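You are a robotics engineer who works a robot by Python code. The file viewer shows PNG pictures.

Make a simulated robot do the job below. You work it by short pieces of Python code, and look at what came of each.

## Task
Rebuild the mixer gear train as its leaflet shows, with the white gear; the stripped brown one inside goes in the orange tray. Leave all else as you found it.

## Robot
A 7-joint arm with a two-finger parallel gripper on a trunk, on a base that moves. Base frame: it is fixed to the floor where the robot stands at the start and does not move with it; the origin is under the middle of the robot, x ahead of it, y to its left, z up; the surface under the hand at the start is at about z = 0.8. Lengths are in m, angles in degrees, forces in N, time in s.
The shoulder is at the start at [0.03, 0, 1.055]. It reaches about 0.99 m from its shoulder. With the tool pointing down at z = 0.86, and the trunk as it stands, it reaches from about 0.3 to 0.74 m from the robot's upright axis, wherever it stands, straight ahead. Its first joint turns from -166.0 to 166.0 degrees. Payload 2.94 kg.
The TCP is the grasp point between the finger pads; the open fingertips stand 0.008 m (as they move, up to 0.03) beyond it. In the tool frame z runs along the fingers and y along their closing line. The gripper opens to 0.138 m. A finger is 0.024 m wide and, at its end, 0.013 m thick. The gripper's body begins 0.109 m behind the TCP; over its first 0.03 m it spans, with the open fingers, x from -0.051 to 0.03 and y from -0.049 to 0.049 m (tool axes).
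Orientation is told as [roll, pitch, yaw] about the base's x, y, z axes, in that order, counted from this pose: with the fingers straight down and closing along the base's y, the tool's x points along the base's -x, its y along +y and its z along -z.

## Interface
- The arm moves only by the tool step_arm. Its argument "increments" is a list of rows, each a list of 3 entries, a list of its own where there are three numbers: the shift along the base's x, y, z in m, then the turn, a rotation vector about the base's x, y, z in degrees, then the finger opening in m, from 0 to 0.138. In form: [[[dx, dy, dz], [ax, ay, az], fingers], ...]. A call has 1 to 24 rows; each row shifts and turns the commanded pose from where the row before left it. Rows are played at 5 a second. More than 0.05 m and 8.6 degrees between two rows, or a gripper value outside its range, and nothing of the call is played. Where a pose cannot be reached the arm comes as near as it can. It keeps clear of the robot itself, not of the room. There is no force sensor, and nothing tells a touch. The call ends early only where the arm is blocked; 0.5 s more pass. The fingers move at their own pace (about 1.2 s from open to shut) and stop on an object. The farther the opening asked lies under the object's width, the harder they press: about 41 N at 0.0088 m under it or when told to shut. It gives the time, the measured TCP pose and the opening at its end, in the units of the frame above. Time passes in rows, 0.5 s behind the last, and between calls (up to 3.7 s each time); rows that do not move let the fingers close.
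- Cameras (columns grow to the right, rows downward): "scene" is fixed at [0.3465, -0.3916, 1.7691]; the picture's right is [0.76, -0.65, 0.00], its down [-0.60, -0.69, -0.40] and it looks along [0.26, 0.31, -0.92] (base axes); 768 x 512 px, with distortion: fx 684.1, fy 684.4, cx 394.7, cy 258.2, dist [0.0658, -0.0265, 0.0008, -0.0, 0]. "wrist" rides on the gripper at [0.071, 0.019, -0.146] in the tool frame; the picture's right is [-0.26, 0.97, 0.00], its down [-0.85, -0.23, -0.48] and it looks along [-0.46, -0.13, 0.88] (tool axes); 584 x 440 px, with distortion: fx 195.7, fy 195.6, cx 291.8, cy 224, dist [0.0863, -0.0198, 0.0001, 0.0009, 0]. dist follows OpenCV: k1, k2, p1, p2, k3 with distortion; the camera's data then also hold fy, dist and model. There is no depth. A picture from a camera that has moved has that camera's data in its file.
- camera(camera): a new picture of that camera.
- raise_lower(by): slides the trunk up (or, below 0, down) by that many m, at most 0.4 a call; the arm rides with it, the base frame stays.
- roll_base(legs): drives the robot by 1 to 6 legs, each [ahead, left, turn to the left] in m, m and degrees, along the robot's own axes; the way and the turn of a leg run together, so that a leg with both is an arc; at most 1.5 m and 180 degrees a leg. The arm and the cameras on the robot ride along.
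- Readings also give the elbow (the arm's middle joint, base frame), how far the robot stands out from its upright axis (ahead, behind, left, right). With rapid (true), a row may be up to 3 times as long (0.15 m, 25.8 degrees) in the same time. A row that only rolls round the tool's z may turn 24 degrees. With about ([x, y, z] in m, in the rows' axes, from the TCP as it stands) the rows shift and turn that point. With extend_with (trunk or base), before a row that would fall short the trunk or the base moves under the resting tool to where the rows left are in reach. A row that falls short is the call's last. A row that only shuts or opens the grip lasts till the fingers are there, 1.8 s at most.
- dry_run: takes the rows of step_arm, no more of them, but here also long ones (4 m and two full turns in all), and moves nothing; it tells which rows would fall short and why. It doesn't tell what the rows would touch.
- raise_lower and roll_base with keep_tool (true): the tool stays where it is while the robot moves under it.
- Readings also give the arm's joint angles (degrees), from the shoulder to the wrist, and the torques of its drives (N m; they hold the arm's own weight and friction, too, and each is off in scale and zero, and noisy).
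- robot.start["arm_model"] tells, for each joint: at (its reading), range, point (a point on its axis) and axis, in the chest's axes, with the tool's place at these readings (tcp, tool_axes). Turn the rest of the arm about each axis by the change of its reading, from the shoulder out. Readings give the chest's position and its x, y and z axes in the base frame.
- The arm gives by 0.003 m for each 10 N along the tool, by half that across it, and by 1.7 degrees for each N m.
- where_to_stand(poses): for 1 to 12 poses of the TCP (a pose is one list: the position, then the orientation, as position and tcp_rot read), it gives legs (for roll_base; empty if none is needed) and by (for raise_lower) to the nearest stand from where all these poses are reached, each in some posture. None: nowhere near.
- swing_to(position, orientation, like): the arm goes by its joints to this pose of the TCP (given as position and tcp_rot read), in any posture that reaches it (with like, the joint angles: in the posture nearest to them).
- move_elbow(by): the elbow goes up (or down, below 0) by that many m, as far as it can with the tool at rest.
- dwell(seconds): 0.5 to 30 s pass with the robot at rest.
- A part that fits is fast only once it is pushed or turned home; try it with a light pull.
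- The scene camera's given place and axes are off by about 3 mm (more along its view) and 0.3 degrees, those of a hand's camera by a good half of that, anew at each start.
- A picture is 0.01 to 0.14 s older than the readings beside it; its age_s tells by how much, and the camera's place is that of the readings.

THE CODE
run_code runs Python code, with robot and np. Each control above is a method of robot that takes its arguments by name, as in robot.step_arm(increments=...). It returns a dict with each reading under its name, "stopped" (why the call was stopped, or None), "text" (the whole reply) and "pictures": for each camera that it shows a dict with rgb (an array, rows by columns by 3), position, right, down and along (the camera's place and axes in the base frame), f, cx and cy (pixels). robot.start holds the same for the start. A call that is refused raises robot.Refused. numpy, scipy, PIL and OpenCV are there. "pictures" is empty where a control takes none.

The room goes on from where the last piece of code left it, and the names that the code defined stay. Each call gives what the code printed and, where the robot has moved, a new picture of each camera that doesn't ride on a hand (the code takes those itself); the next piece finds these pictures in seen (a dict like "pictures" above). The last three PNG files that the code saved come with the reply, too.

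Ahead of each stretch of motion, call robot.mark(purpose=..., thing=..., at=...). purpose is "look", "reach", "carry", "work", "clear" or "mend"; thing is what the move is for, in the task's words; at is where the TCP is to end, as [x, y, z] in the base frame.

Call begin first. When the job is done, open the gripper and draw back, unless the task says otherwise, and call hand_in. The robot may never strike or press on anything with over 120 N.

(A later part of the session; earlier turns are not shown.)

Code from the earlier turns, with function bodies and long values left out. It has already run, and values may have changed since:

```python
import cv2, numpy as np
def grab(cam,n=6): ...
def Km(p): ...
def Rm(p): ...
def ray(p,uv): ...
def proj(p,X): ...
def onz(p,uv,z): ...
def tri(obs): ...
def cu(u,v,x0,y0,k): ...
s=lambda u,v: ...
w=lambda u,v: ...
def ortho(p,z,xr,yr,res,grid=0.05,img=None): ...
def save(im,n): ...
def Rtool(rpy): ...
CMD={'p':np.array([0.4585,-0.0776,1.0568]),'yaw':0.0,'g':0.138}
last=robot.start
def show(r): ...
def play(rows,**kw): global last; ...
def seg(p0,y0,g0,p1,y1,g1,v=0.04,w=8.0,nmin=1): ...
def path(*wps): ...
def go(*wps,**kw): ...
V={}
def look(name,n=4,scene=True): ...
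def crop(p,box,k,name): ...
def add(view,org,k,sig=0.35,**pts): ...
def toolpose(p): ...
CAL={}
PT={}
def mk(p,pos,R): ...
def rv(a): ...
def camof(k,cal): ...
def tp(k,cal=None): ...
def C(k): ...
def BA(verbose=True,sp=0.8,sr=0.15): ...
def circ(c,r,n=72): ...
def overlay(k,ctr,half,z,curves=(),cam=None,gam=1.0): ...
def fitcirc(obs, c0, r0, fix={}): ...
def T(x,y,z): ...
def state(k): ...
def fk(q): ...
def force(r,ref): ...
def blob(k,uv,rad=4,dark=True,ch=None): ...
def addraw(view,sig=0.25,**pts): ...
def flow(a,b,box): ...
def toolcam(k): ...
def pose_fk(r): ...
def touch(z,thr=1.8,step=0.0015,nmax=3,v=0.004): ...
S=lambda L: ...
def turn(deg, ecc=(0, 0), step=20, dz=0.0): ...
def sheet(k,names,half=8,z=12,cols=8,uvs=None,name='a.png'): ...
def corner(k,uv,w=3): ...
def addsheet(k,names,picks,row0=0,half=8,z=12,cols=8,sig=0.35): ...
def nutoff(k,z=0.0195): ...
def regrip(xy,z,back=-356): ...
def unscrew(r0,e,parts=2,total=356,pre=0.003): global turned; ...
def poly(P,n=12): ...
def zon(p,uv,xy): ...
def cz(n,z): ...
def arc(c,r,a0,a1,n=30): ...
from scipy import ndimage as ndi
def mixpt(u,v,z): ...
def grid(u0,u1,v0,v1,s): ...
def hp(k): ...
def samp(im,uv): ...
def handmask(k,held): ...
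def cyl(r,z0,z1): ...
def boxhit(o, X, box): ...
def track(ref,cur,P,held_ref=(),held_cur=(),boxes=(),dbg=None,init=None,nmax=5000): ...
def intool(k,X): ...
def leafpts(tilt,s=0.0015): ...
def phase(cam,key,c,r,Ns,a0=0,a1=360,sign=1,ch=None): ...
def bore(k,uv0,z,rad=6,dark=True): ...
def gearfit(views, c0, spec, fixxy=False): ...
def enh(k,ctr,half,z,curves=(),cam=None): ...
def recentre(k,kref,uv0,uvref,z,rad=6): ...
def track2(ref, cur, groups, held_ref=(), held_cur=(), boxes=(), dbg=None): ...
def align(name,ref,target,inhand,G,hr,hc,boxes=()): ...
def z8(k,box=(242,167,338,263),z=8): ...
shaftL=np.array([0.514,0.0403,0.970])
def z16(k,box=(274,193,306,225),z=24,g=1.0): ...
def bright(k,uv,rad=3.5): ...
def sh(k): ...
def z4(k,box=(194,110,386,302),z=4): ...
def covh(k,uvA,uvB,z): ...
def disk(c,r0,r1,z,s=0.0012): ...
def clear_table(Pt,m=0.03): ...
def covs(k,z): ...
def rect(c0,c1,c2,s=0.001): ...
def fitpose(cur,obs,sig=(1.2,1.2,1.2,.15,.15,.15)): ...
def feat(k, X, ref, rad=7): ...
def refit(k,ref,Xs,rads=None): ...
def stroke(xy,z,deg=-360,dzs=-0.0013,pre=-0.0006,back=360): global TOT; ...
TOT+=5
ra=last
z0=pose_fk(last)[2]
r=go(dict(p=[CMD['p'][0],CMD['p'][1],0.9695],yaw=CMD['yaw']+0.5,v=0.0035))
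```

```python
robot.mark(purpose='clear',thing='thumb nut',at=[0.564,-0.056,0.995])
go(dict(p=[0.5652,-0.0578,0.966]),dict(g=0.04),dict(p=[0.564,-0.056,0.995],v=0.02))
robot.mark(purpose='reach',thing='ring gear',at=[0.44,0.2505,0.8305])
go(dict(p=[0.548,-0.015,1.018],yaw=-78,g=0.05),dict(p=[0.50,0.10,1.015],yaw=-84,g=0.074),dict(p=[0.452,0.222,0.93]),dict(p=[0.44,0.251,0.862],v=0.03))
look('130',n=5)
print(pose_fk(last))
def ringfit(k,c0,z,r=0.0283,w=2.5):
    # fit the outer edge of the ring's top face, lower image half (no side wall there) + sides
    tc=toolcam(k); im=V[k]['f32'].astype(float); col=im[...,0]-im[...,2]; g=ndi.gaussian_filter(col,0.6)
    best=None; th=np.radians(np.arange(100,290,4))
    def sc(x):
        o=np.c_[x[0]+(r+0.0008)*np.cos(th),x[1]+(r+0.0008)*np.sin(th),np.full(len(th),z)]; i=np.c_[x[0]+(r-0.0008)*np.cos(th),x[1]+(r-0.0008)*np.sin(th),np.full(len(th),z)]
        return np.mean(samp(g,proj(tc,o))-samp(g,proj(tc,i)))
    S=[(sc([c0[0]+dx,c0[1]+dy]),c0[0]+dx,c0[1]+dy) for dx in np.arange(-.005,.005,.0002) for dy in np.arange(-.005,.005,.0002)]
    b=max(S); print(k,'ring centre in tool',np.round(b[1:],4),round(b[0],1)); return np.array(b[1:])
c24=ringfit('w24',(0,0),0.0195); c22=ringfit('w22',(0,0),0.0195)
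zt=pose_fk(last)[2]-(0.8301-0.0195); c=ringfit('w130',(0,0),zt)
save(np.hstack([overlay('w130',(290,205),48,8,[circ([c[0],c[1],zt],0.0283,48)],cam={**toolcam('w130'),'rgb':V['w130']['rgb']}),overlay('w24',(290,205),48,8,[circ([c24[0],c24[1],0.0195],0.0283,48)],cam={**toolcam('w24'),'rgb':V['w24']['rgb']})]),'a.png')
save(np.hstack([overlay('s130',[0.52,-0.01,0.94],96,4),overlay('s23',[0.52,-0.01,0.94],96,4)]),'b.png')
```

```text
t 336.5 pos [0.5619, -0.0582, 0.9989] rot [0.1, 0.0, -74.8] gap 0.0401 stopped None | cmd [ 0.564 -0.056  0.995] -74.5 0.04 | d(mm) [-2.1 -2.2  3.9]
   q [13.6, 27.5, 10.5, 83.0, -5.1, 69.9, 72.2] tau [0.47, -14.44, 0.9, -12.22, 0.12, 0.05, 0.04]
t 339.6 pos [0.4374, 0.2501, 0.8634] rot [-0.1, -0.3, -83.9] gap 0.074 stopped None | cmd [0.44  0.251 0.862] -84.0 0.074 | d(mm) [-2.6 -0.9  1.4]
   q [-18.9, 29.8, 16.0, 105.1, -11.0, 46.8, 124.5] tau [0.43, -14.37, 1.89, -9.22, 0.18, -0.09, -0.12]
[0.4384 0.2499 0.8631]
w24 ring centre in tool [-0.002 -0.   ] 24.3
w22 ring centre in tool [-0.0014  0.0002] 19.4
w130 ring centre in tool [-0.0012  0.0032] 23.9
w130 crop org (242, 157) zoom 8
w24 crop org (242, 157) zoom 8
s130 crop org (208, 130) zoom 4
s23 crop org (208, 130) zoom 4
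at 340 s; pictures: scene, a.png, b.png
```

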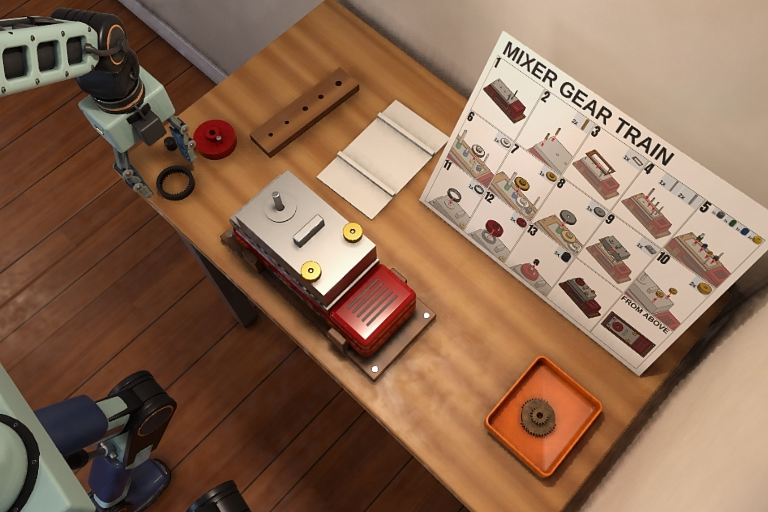

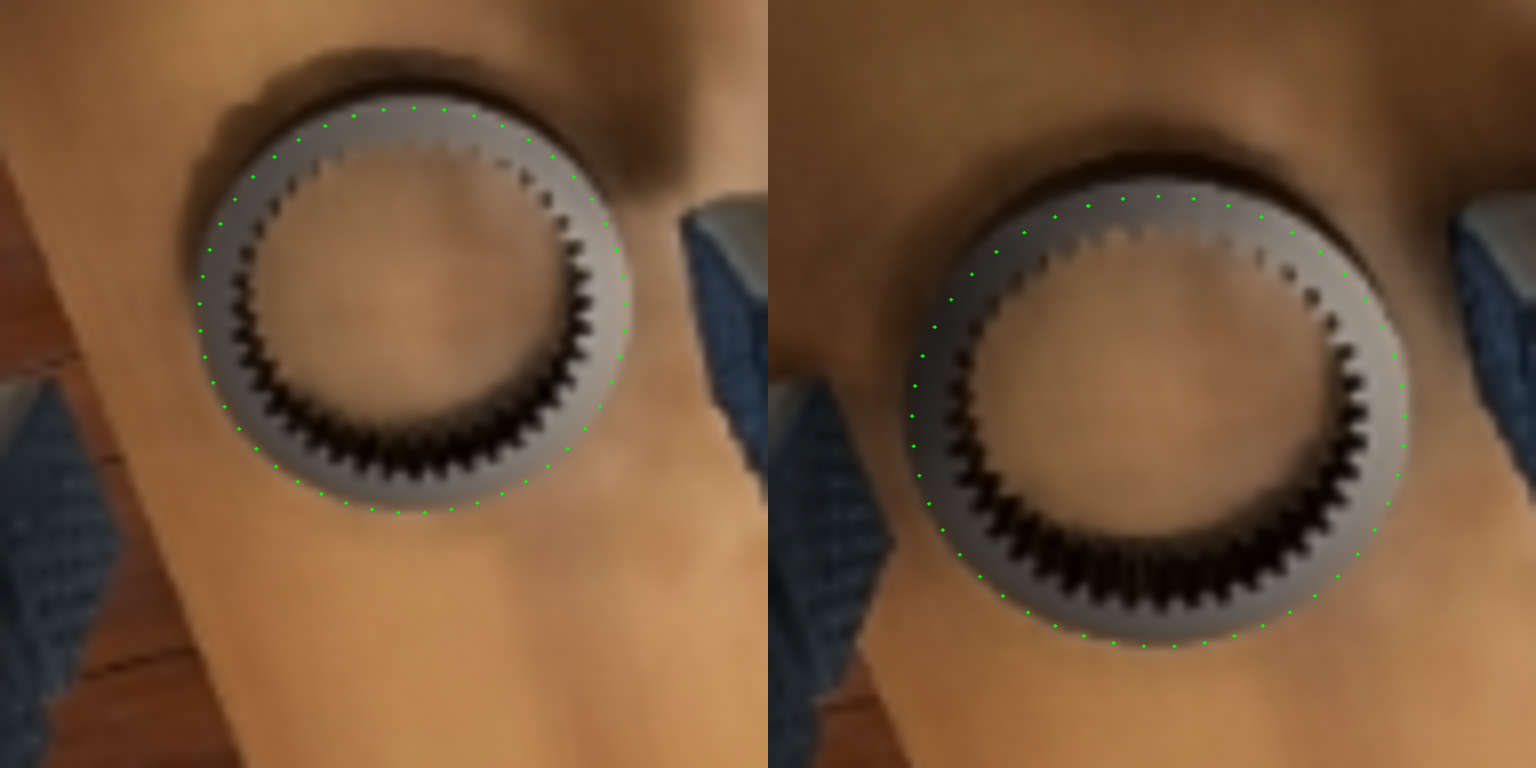

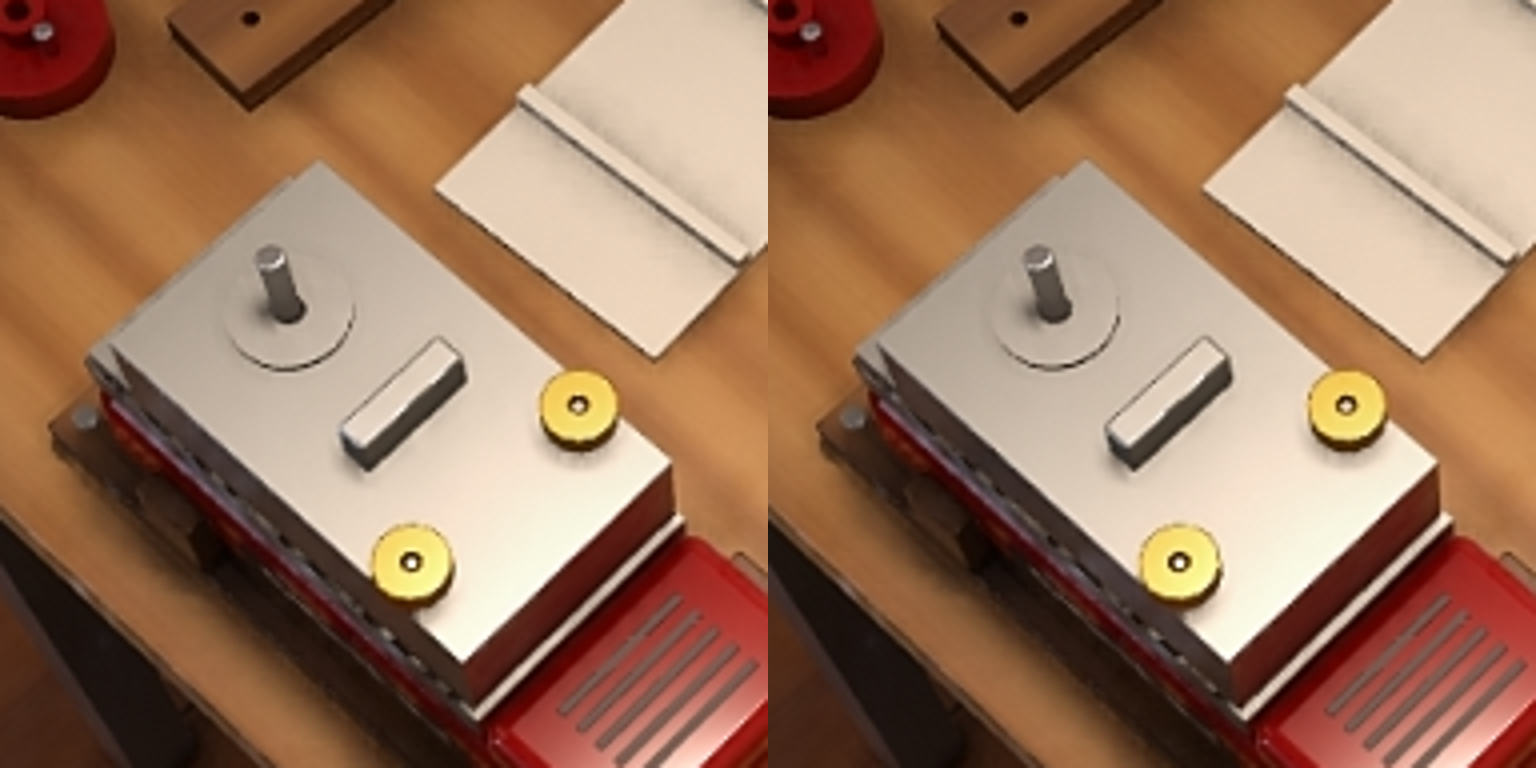

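```python
dv=Rtool([0,0,CMD['yaw']])@np.r_[c-c22,0]; print(dv)
go(dict(p=[CMD['p'][0]+dv[0]*0.8,CMD['p'][1]+dv[1],0.8308],g=0.07,v=0.012))
look('131',n=5,scene=False); print(pose_fk(last)); c=ringfit('w131',(0,0),pose_fk(last)[2]-0.8106)
dv=Rtool([0,0,CMD['yaw']])@np.r_[c-c22,0]; print(dv)
if np.linalg.norm(dv)<0.004:
    go(dict(d=dv*0.8,g=0.064),dict(g=0.0))
    look('132',n=5,scene=False); print(pose_fk(last)); c=ringfit('w132',(0,0),0.0195)
    save(np.hstack([z8('w132'),z8('w23')]),'a.png')
    if abs(last['finger_gap']-0.0562)<0.0015:
        robot.mark(purpose='carry',thing='ring gear',at=[0.5153,0.0412,0.963])
        p=CMD['p']
        go(dict(p=[p[0],p[1]-0.002,0.865],v=0.02),dict(p=[0.452,0.21,0.95]),dict(p=[0.485,0.11,1.016]),dict(p=[0.515,0.0415,1.016]),dict(p=[0.515,0.0412,0.975],v=0.015))
        look('133',n=5); print(pose_fk(last))
        save(np.hstack([z8('w133'),z8('w21')]),'b.png')
        save(np.hstack([overlay('s133',[0.514,0.04,0.94],48,8),overlay('s21',[0.514,0.04,0.94],48,8)]),'c.png')
```

```text
[0.003  0.0005 0.    ]
t 340.5 pos [0.4419, 0.2509, 0.8344] rot [-0.1, -0.3, -83.9] gap 0.0702 stopped None | cmd [0.4424 0.2515 0.8308] -84.0 0.07 | d(mm) [-0.5 -0.6  3.6]
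   q [-19.8, 33.2, 14.9, 105.1, -12.0, 43.3, 125.1] tau [0.27, -15.07, 1.33, -9.13, 0.06, -0.11, -0.01]
[0.4424 0.2519 0.8341]
w131 ring centre in tool [-0.002  -0.0008] 24.0
[-0.0009 -0.0007  0.    ]
t 342.0 pos [0.4401, 0.2506, 0.8338] rot [-0.1, -0.3, -83.9] gap 0.0564 stopped None | cmd [0.4416 0.251  0.8308] -84.0 0.0 | d(mm) [-1.5 -0.4  3. ]
   q [-18.4, 33.2, 16.5, 105.5, -13.3, 43.3, 126.2] tau [0.21, -14.28, 1.83, -9.5, 0.12, 0.13, -0.07]
[0.4413 0.2498 0.8339]
w132 ring centre in tool [0.0014 0.0006] 15.7
t 345.2 pos [0.5133, 0.0397, 0.9775] rot [-0.1, -0.3, -83.9] gap 0.0564 stopped None | cmd [0.515  0.0412 0.975 ] -84.0 0.0 | d(mm) [-1.7 -1.5  2.5]
   q [5.5, 21.0, 13.1, 96.6, -5.4, 63.2, 93.2] tau [0.33, -13.8, 0.71, -11.72, 0.17, -0.01, -0.08]
[0.5132 0.0404 0.9788]
s133 crop org (230, 156) zoom 8
s21 crop org (230, 156) zoom 8
at 345 s; pictures: scene, a.png, b.png, c.png
```

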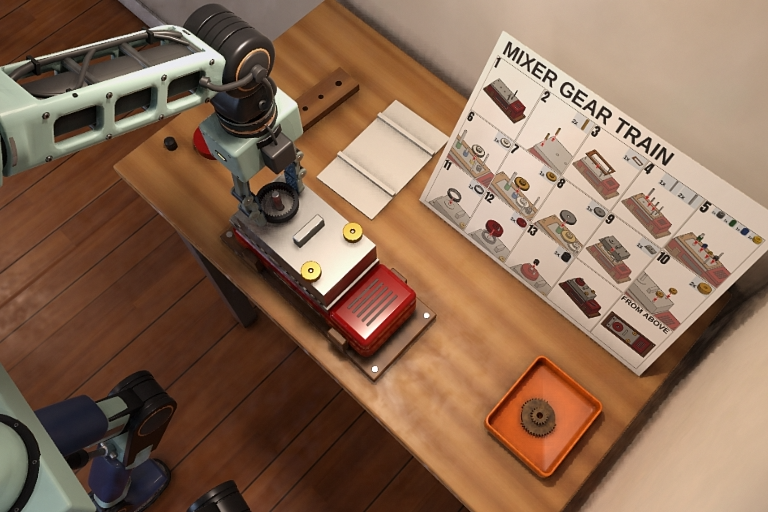

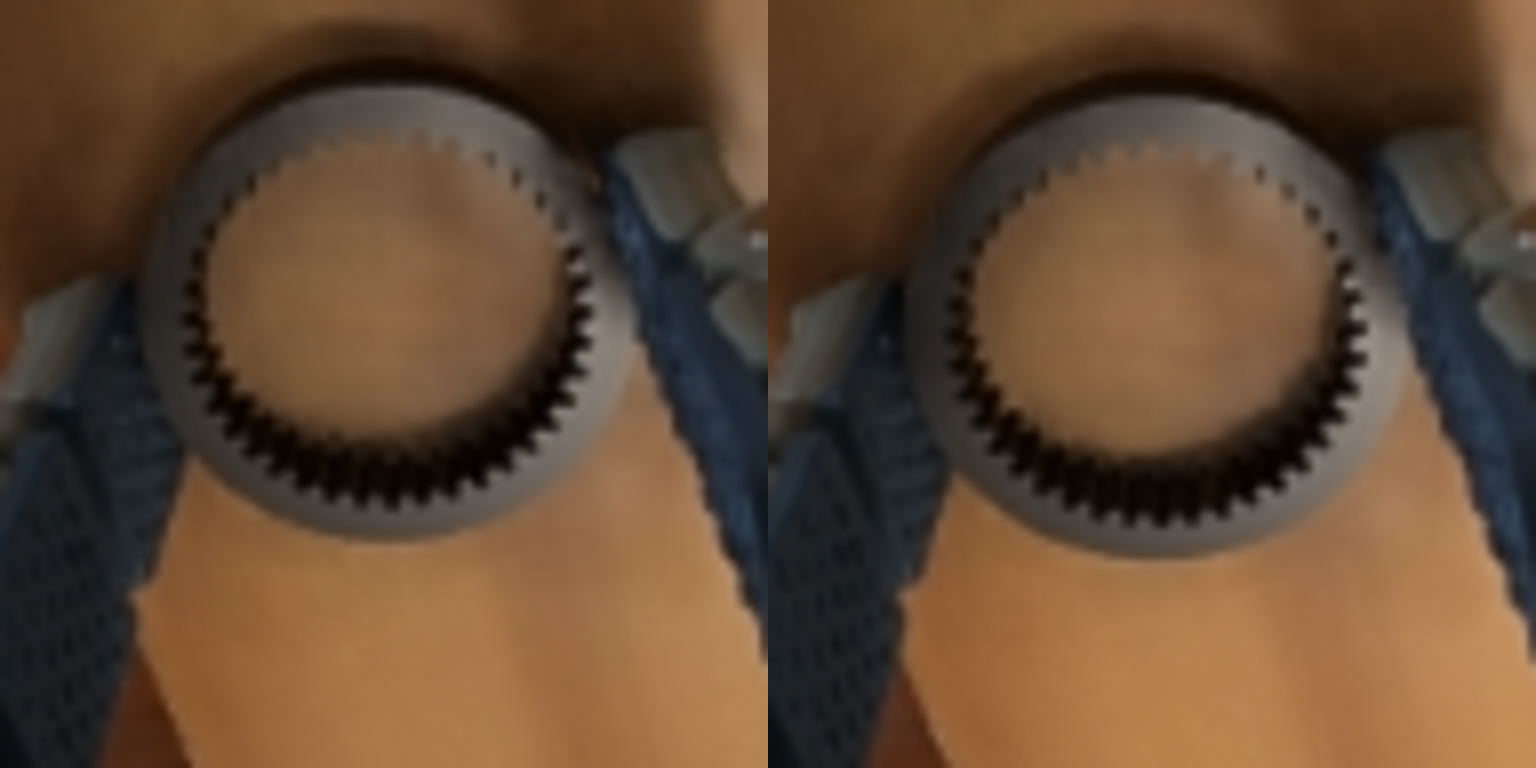

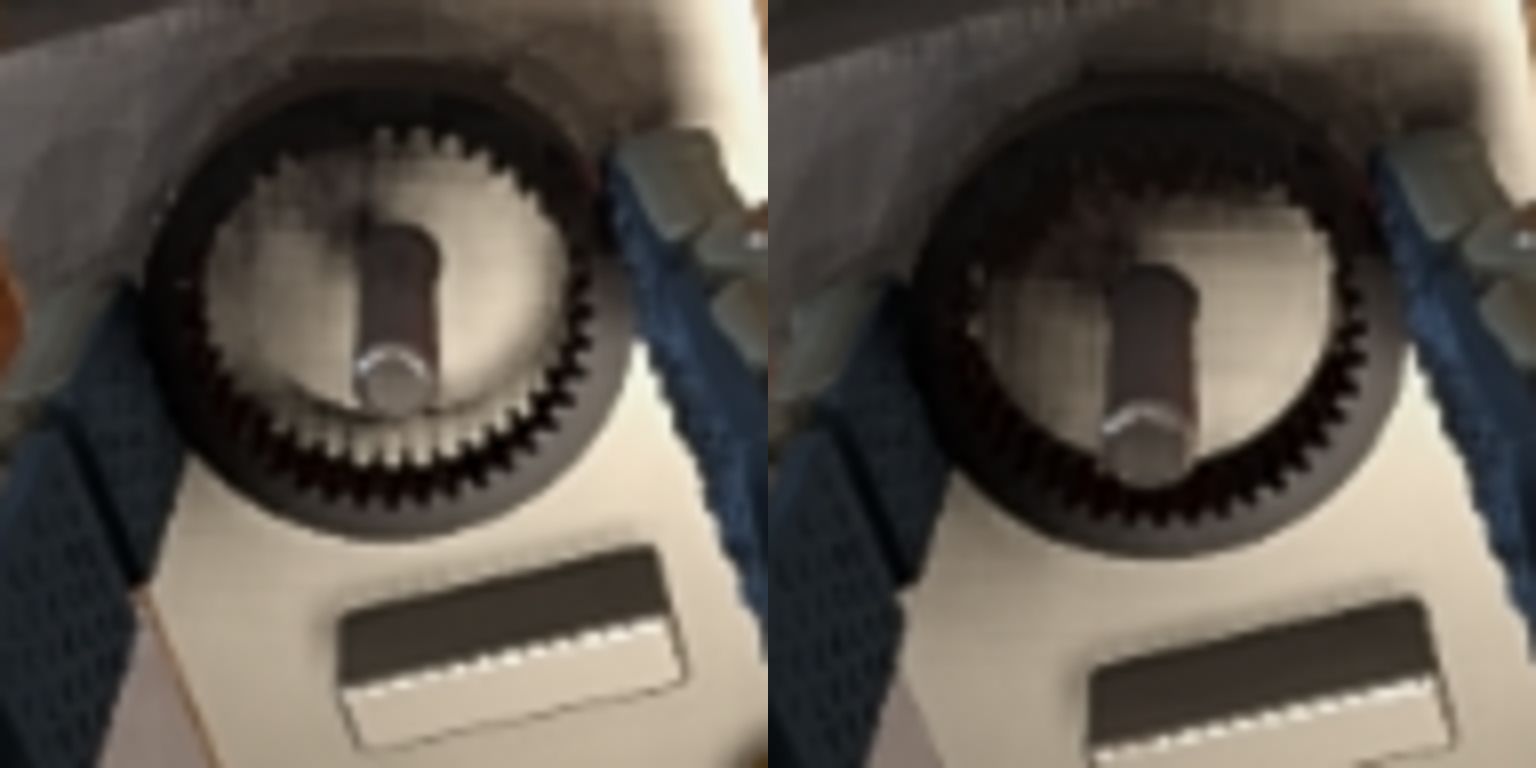

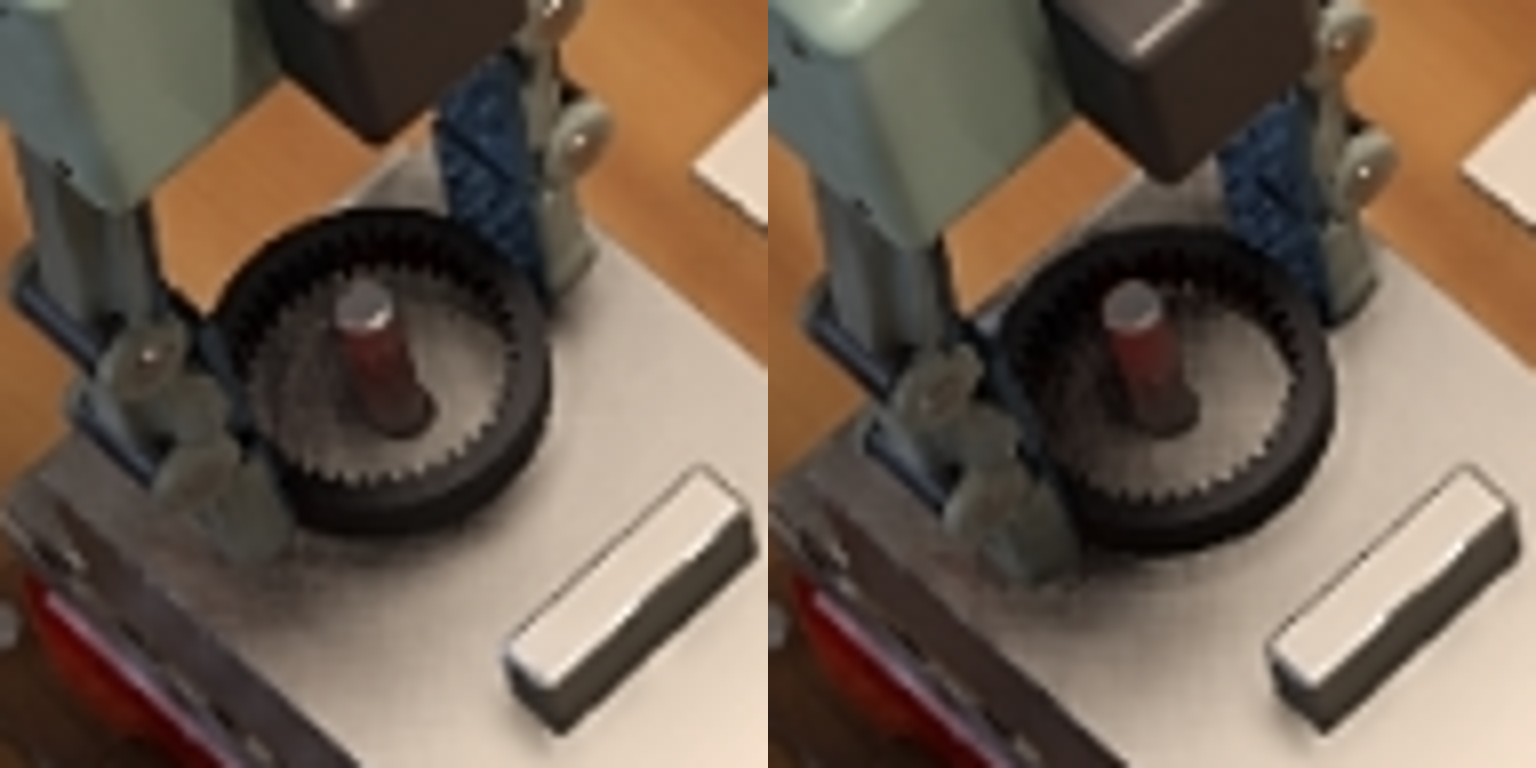

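```python
c=ringfit('w132',(0,0),0.0232); c_=ringfit('w133',(0,0),0.0232); c21=ringfit('w21',(0,0),0.0195);c23=ringfit('w23',(0,0),0.0195)
# spigot centre & radius from the scene pictures (cover now vs. cover at start)
def edgefit(k,c0,z,r0,th,sgn=1):
    g=ndi.gaussian_filter(V[k]['f32'].astype(float).mean(2),0.5); cam=C(k); th=np.radians(th); best=[]
    for r in np.arange(r0-0.001,r0+0.0011,0.0002):
      for dx in np.arange(-.002,.002,.0002):
        for dy in np.arange(-.002,.002,.0002):
            P=lambda q:np.c_[c0[0]+dx+q*np.cos(th),c0[1]+dy+q*np.sin(th),np.full(len(th),z)]
            best.append((np.mean(samp(g,proj(cam,P(r-0.0008)))-samp(g,proj(cam,P(r+0.0008))))*sgn,c0[0]+dx,c0[1]+dy,r))
    return np.round(max(best),4)
for k in ('s130','s23'): print(k,edgefit(k,(0.514,0.0403),0.9326,0.021,np.arange(170,360,4)))
dN=onz(C('w21'),cu(1118-1024,15,226,150,4),0.8965)
FX=[shaftL,np.array([0.4977,-0.0251,0.949]),np.array([0.5447,-0.0197,0.949]),dN,PT['matNR'],PT['matNL']]
refit('w133','w21',FX,[6,5,5,5,5,5])
CAL.pop('w20',None); refit('w20','w21',FX,[6,5,5,5,5,5]); state('w21')
ctr=tp('w20')[0]+tp('w20')[1]@np.r_[c22,0.031]; print('old ring centre',ctr)
s_=intool('w133',ctr); print(s_); dv=Rtool([0,0,CMD['yaw']])@np.r_[s_[:2]-c,0]; print(dv*1000)
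```

```text
w132 ring centre in tool [-0.0008  0.0002] 16.3
w133 ring centre in tool [-0.0006 -0.0002] 4.3
w21 ring centre in tool [-0.0012 -0.0002] 4.5
w23 ring centre in tool [-0.0014  0.0002] 18.2
s130 [35.4335  0.5138  0.0389  0.0206]
s23 [37.82    0.5136  0.0393  0.0204]
weak 0 0.66
fit [-0.21 -0.63  0.5  -0.01 -0.05 -0.08] res [-0.5 -0.2  0.   0.2  0.3  0.1 -0.1  0.3  0.2 -0.3]
w133 tcp [0.5131 0.0405 0.9784] rot [ -0.28  -0.23 -84.03] -cmd [-1.9 -0.7  3.4] gap 0.0564
fit [ 0.71 -0.05  0.14  0.06 -0.06  0.05] res [-1.3  0.9  0.9 -0.6  0.7  0.1  0.4 -0.7 -0.2 -0.1 -0.1  0.2]
w20 tcp [0.5153 0.041  0.9625] rot [ -0.36   0.08 -83.99] -cmd [ 0.  -0.6 -0.5] gap 0.0562
w21 tcp [0.5151 0.041  0.9665] rot [ -0.4    0.07 -83.98] -cmd [-0.2 -0.6 -1.5] gap 0.0562
old ring centre [0.5154 0.0396 0.9315]
[-0.0009  0.0025  0.0469]
[2.297  0.1243 0.    ]
at 345 s; pictures: none, as the robot has not moved
```

```python
ctr=np.array([0.515,0.0397,0.9315]); inh=np.array([-0.0007,0.0002])
go(dict(d=[0.0017,0.0001,-0.008],v=0.003))
look('134',n=5); refit('w134','w21',FX,[6,5,5,5,5,5])
s_=intool('w134',ctr); print(s_); dv=Rtool([0,0,CMD['yaw']])@np.r_[s_[:2]-inh,0]; print(dv*1000)
save(np.hstack([z8('w134'),z8('w21')]),'b.png')
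save(np.hstack([overlay('s134',[0.514,0.04,0.94],48,8),overlay('s21',[0.514,0.04,0.94],48,8)]),'c.png')
```

```text
t 346.0 pos [0.5147, 0.0393, 0.9694] rot [-0.1, -0.3, -83.9] gap 0.0564 stopped None | cmd [0.5167 0.0413 0.967 ] -84.0 0.0 | d(mm) [-2.  -2.   2.4]
   q [5.5, 21.7, 12.9, 97.0, -5.5, 62.0, 93.1] tau [0.3, -13.61, 0.86, -11.46, 0.11, -0.07, -0.03]
fit [-0.92 -0.87 -0.33  0.04 -0.   -0.11] res [ 0.4  1.  -0.7 -0.6 -0.1 -0.3  0.1 -0.5  0.1 -0.1 -0.   0.3]
w134 tcp [0.5144 0.0393 0.9699] rot [ -0.23  -0.17 -84.03] -cmd [-2.3 -2.   2.9] gap 0.0564
[0.0005 0.0008 0.0384]
[0.429  1.2271 0.    ]
s134 crop org (230, 156) zoom 8
s21 crop org (230, 156) zoom 8
at 346 s; pictures: scene, b.png, c.png
```

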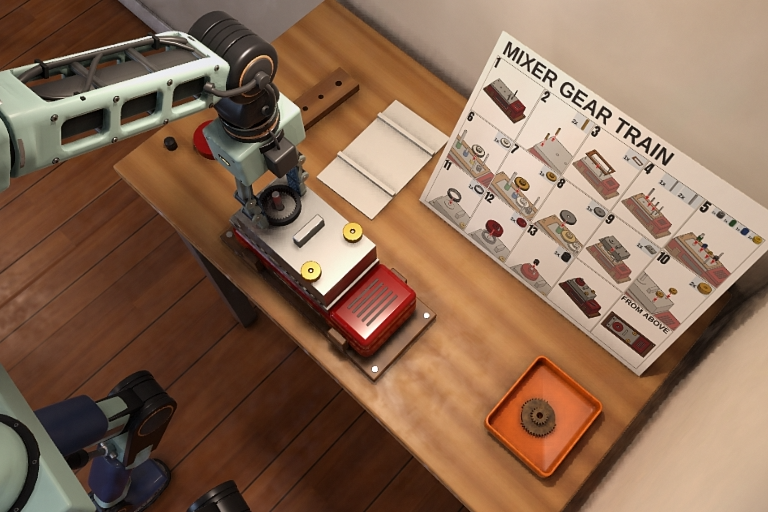

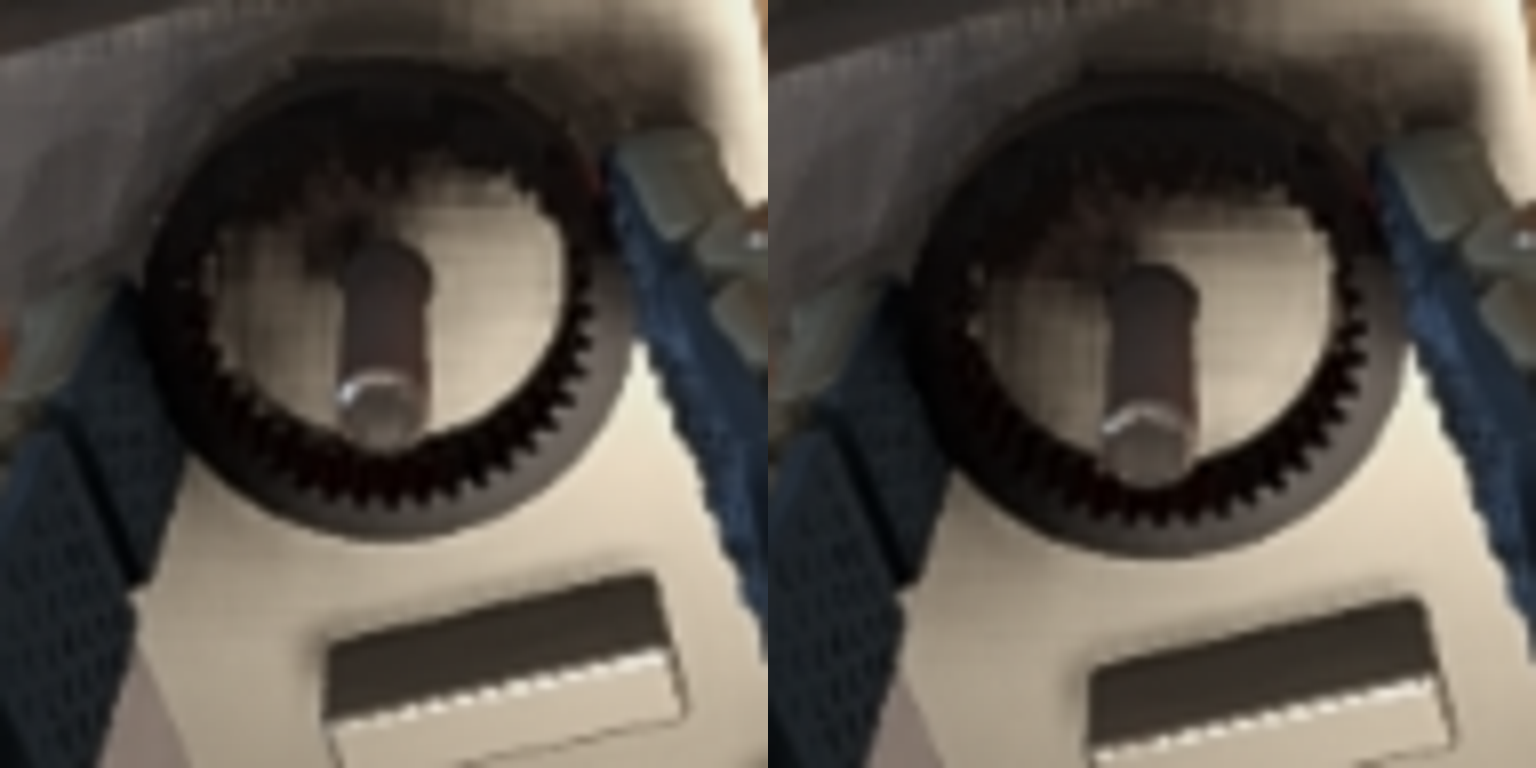

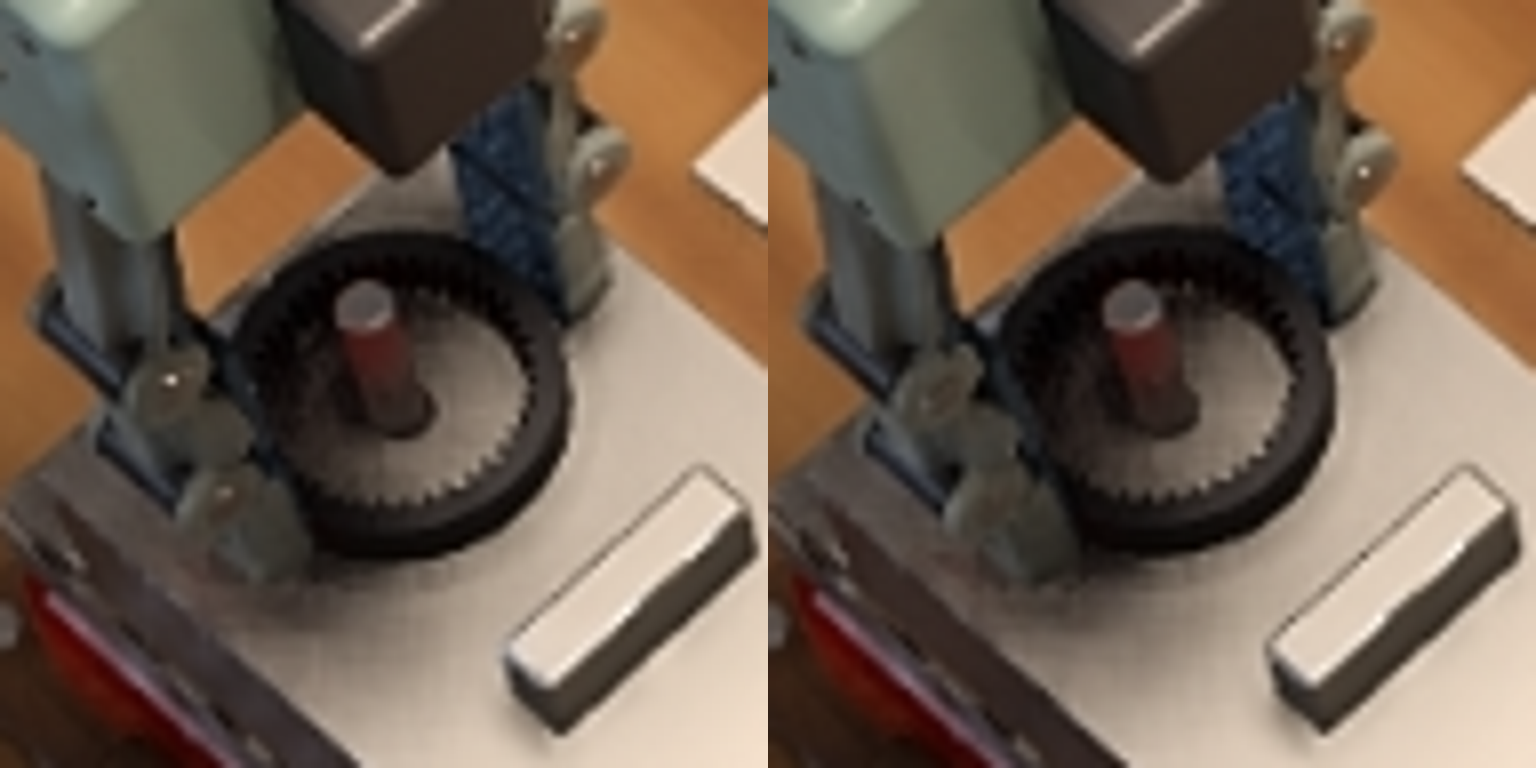

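```python
go(dict(d=[0.0002,0.0008,-0.0005]))
ra=last
r=go(dict(d=[0,0,-0.0045],v=0.002)); F=force(r,ra); print(pose_fk(r))
for i in range(3):
    if F[2]<-4.5: break
    r=go(dict(d=[0,0,-0.002])); F=force(r,ra); print(pose_fk(r))
look('135',n=5); refit('w135','w21',FX,[6,5,5,5,5,5])
s_=intool('w135',ctr); print(s_); dv=Rtool([0,0,CMD['yaw']])@np.r_[s_[:2]-inh,0]; print(dv*1000)
save(np.hstack([z8('w135'),z8('w20')]),'b.png')
save(np.hstack([overlay('s135',[0.514,0.04,0.94],48,8),overlay('s20',[0.514,0.04,0.94],48,8)]),'c.png')
```

```text
t 346.4 pos [0.5153, 0.0407, 0.969] rot [-0.1, -0.3, -83.9] gap 0.0564 stopped None | cmd [0.5169 0.0421 0.9665] -84.0 0.0 | d(mm) [-1.6 -1.4  2.5]
   q [5.4, 21.8, 12.9, 96.9, -5.6, 62.0, 93.2] tau [-0.08, -13.48, 0.88, -12.04, 0.0, 0.03, 0.03]
t 347.2 pos [0.5151, 0.0408, 0.9654] rot [-0.1, -0.3, -83.9] gap 0.0564 stopped None | cmd [0.5169 0.0421 0.962 ] -84.0 0.0 | d(mm) [-1.8 -1.3  3.4]
   q [5.3, 22.1, 12.8, 97.1, -5.7, 61.4, 93.4] tau [0.17, -12.71, 0.91, -10.77, 0.26, -0.29, -0.11]
   force by hand on thing ~ [-0.6 -0.1 -2. ] tau7 -0.14
[0.5168 0.0397 0.9666]
t 347.6 pos [0.5151, 0.0408, 0.9654] rot [-0.1, -0.3, -83.9] gap 0.0564 stopped None | cmd [0.5169 0.0421 0.96  ] -84.0 0.0 | d(mm) [-1.8 -1.3  5.4]
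   q [5.2, 22.2, 12.8, 97.0, -5.7, 61.4, 93.3] tau [-0.13, -10.09, 0.59, -9.05, 0.13, -0.27, 0.02]
   force by hand on thing ~ [-0.6  0.  -7.4] tau7 -0.01
[0.5173 0.0406 0.9663]
fit [ 0.8  -0.4  -0.23  0.06 -0.1  -0.06] res [ 0.2  1.2 -0.6 -0.8  0.2 -0.6 -0.2 -0.3  0.5  0.   0.2  0.3]
w135 tcp [0.5154 0.0404 0.9657] rot [ -0.19  -0.1  -83.95] -cmd [-1.5 -1.7  5.7] gap 0.0564
[-0.0006 -0.0004  0.0342]
[-0.6154  0.0733  0.    ]
s135 crop org (230, 156) zoom 8
s20 crop org (230, 156) zoom 8
at 348 s; pictures: scene, b.png, c.png
```

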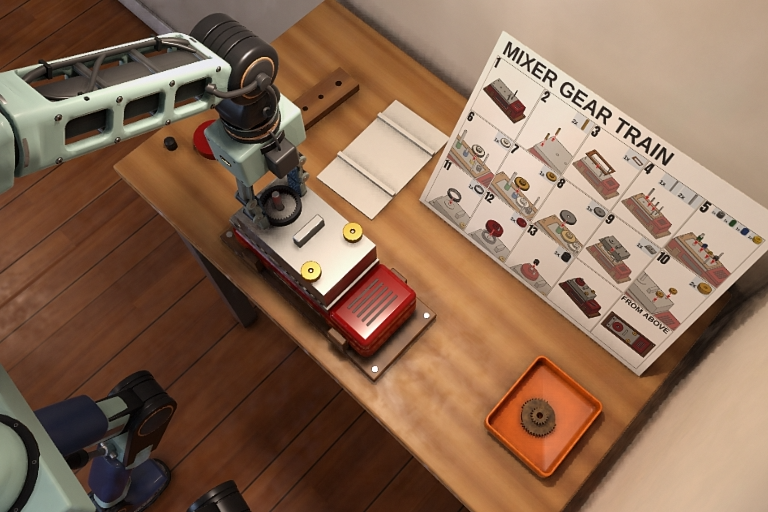

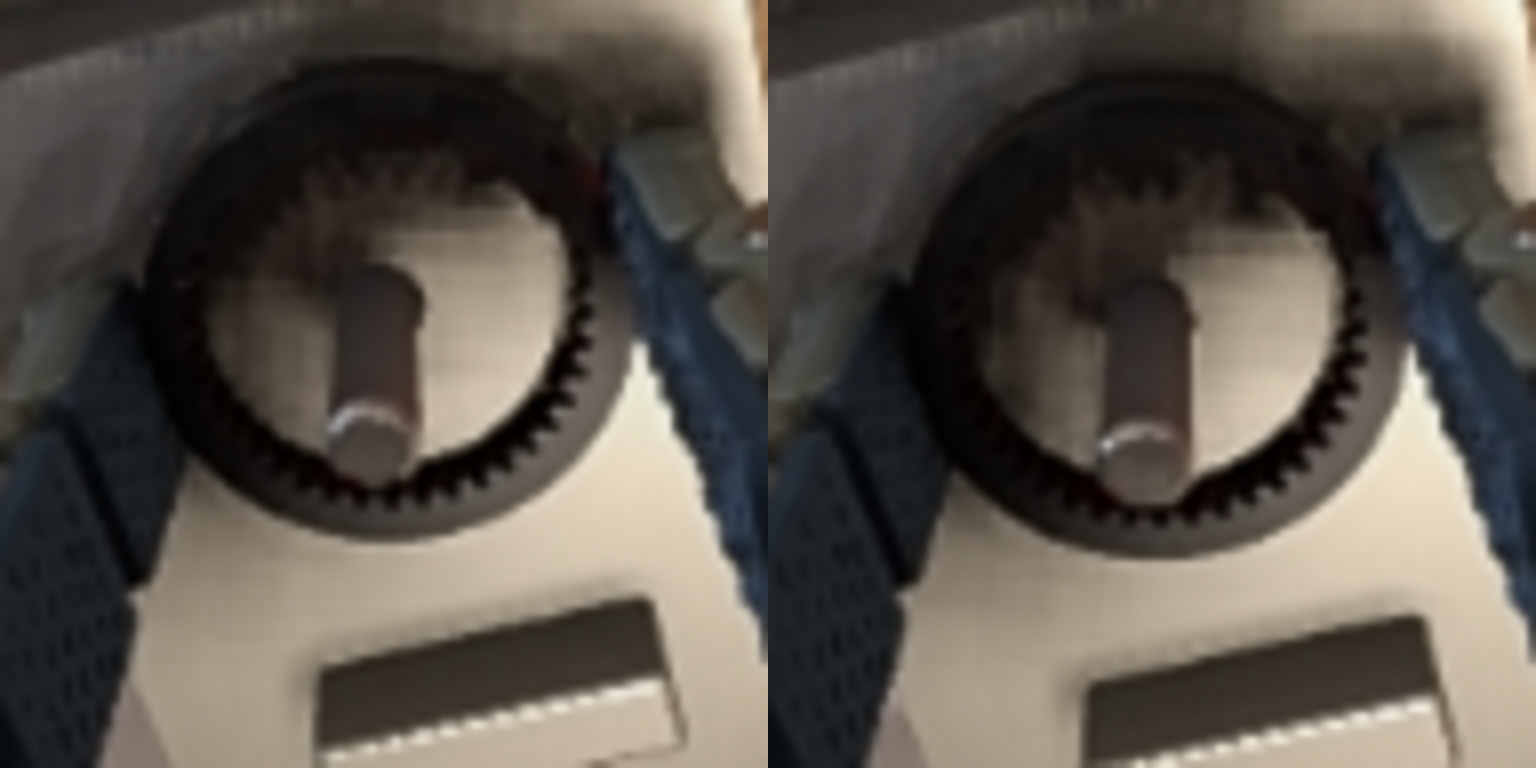

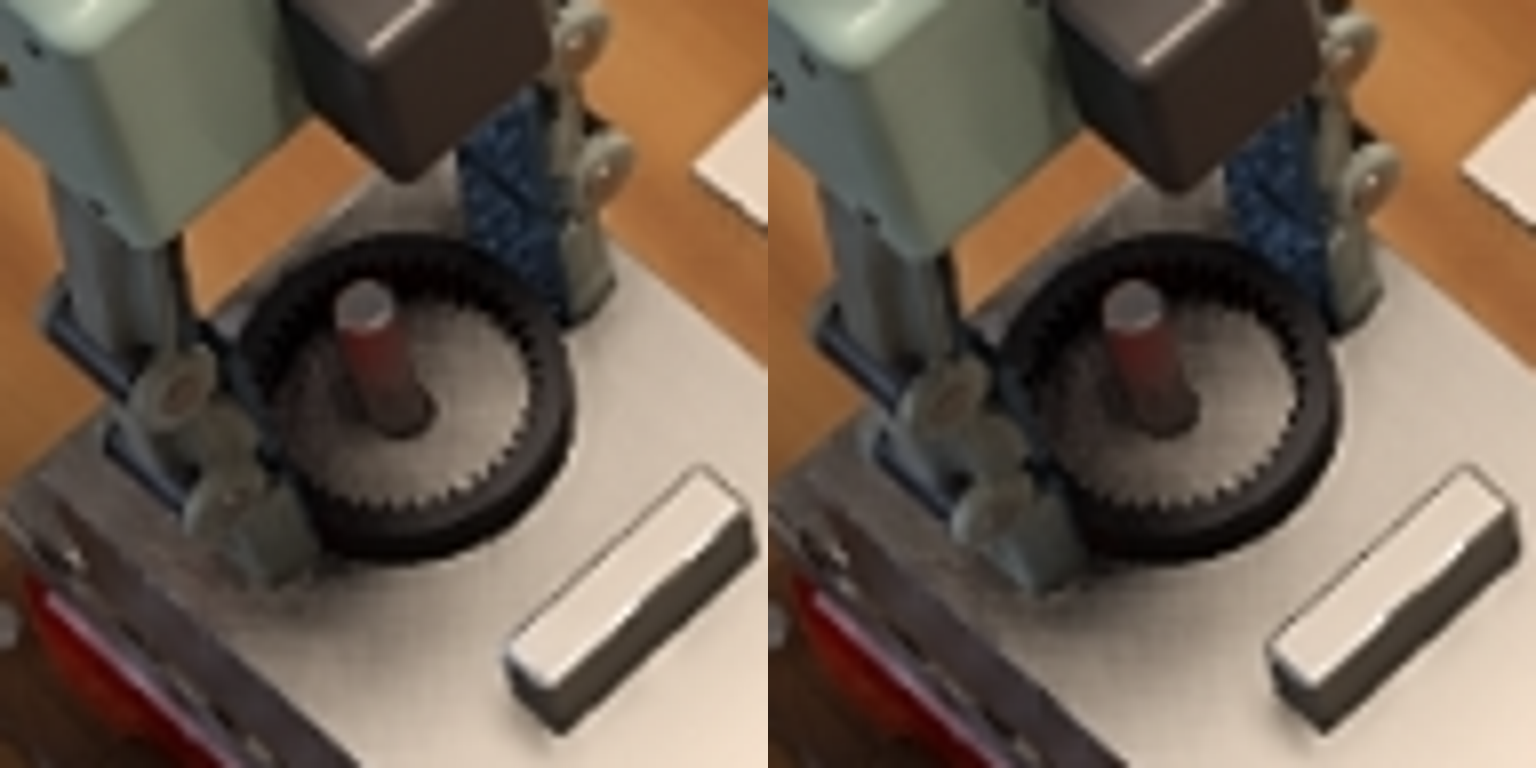

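```python
robot.mark(purpose='clear',thing='ring gear',at=[0.5165,0.046,0.985])
go(dict(d=[0,0,0.003]),dict(g=0.072),dict(p=[0.5168,0.044,0.982],v=0.02))
robot.mark(purpose='reach',thing='red disc',at=[0.535,0.275,0.8477])
go(dict(p=[0.519,0.09,0.995]),dict(p=[0.526,0.19,0.965],g=0.042),dict(p=[0.535,0.268,0.905]),dict(p=[0.536,0.276,0.875],v=0.03))
look('136',n=5); print(pose_fk(last))
for k in ['w11','w12','w13','w14','w15','w16','w17','w18']: print(k,V[k]['cmd'],V[k]['gap']); state(k)
save(np.hstack([z8('w136',(226,150,354,278),6),z8('w18',(226,150,354,278),6)]),'a.png')
save(np.vstack([np.hstack([z8(k,(226,150,354,278),4) for k in ('w12','w13','w14')]),np.hstack([z8(k,(226,150,354,278),4) for k in ('w15','w16','w17')])]),'b.png')
save(np.hstack([overlay('s136',[0.514,0.04,0.94],48,8),overlay('s16',[0.514,0.04,0.94],48,8)]),'c.png')
```

```text
t 348.9 pos [0.5155, 0.0438, 0.9829] rot [0.0, -0.3, -83.9] gap 0.0715 stopped None | cmd [0.5168 0.044  0.982 ] -84.0 0.072 | d(mm) [-1.3 -0.2  0.9]
   q [4.9, 21.0, 12.9, 95.6, -5.3, 64.1, 93.4] tau [0.34, -13.04, 1.18, -11.95, 0.1, 0.07, -0.07]
t 351.2 pos [0.5365, 0.276, 0.8745] rot [-0.1, -0.3, -83.9] gap 0.0416 stopped None | cmd [0.536 0.276 0.875] -84.0 0.042 | d(mm) [ 0.5  0.  -0.5]
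   q [-19.1, 41.9, 14.7, 81.0, -11.5, 58.8, 120.3] tau [0.05, -18.23, 1.65, -10.25, 0.12, -0.09, -0.09]
[0.5362 0.2752 0.8751]
w11 {'p': array([0.5147, 0.0404, 0.9808]), 'yaw': -84.00000000000003, 'g': 0.04} 0.0396
w11 tcp [0.5111 0.0404 0.98  ] rot [ -0.41   0.07 -84.13] -cmd [-3.6  0.  -0.8] gap 0.0396
w12 {'p': array([0.5162, 0.0404, 0.9808]), 'yaw': -84.00000000000003, 'g': 0.0} 0.0207
w12 tcp [0.5142 0.0417 0.9806] rot [ -0.37   0.02 -84.04] -cmd [-2.   1.3 -0.2] gap 0.0207
w13 {'p': array([0.5162, 0.0404, 0.9858]), 'yaw': -84.00000000000003, 'g': 0.0} 0.0207
w13 tcp [0.5138 0.0409 0.9854] rot [ -0.29   0.19 -84.04] -cmd [-2.4  0.5 -0.4] gap 0.0207
w14 {'p': array([0.5157, 0.0404, 1.0028]), 'yaw': -84.00000000000003, 'g': 0.0} 0.0207
w14 tcp [0.5142 0.0417 1.003 ] rot [ -0.32   0.17 -84.1 ] -cmd [-1.5  1.3  0.2] gap 0.0207
w15 {'p': array([0.5157, 0.0404, 1.0328]), 'yaw': -84.00000000000003, 'g': 0.0} 0.0207
w15 tcp [0.5151 0.0392 1.0332] rot [ -0.37   0.05 -84.11] -cmd [-0.6 -1.2  0.4] gap 0.0207
w16 {'p': array([0.535, 0.275, 0.856]), 'yaw': -84.00000000000003, 'g': 0.0} 0.0207
w16 tcp [0.5331 0.2767 0.8558] rot [ -0.39   0.03 -84.16] -cmd [-1.9  1.7 -0.2] gap 0.0207
w17 {'p': array([0.535 , 0.275 , 0.8472]), 'yaw': -84.00000000000003, 'g': 0.0} 0.0207
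w17 tcp [0.5331 0.2755 0.8485] rot [ -0.27   0.07 -84.1 ] -cmd [-1.9  0.5  1.3] gap 0.0207
w18 {'p': array([0.535 , 0.275 , 0.8472]), 'yaw': -84.00000000000003, 'g': 0.04} 0.0402
w18 tcp [0.5338 0.2763 0.8473] rot [ -0.24   0.04 -84.1 ] -cmd [-1.2  1.3  0.1] gap 0.0402
s136 crop org (230, 156) zoom 8
s16 crop org (230, 156) zoom 8
at 351 s; pictures: scene, a.png, b.png, c.png
```

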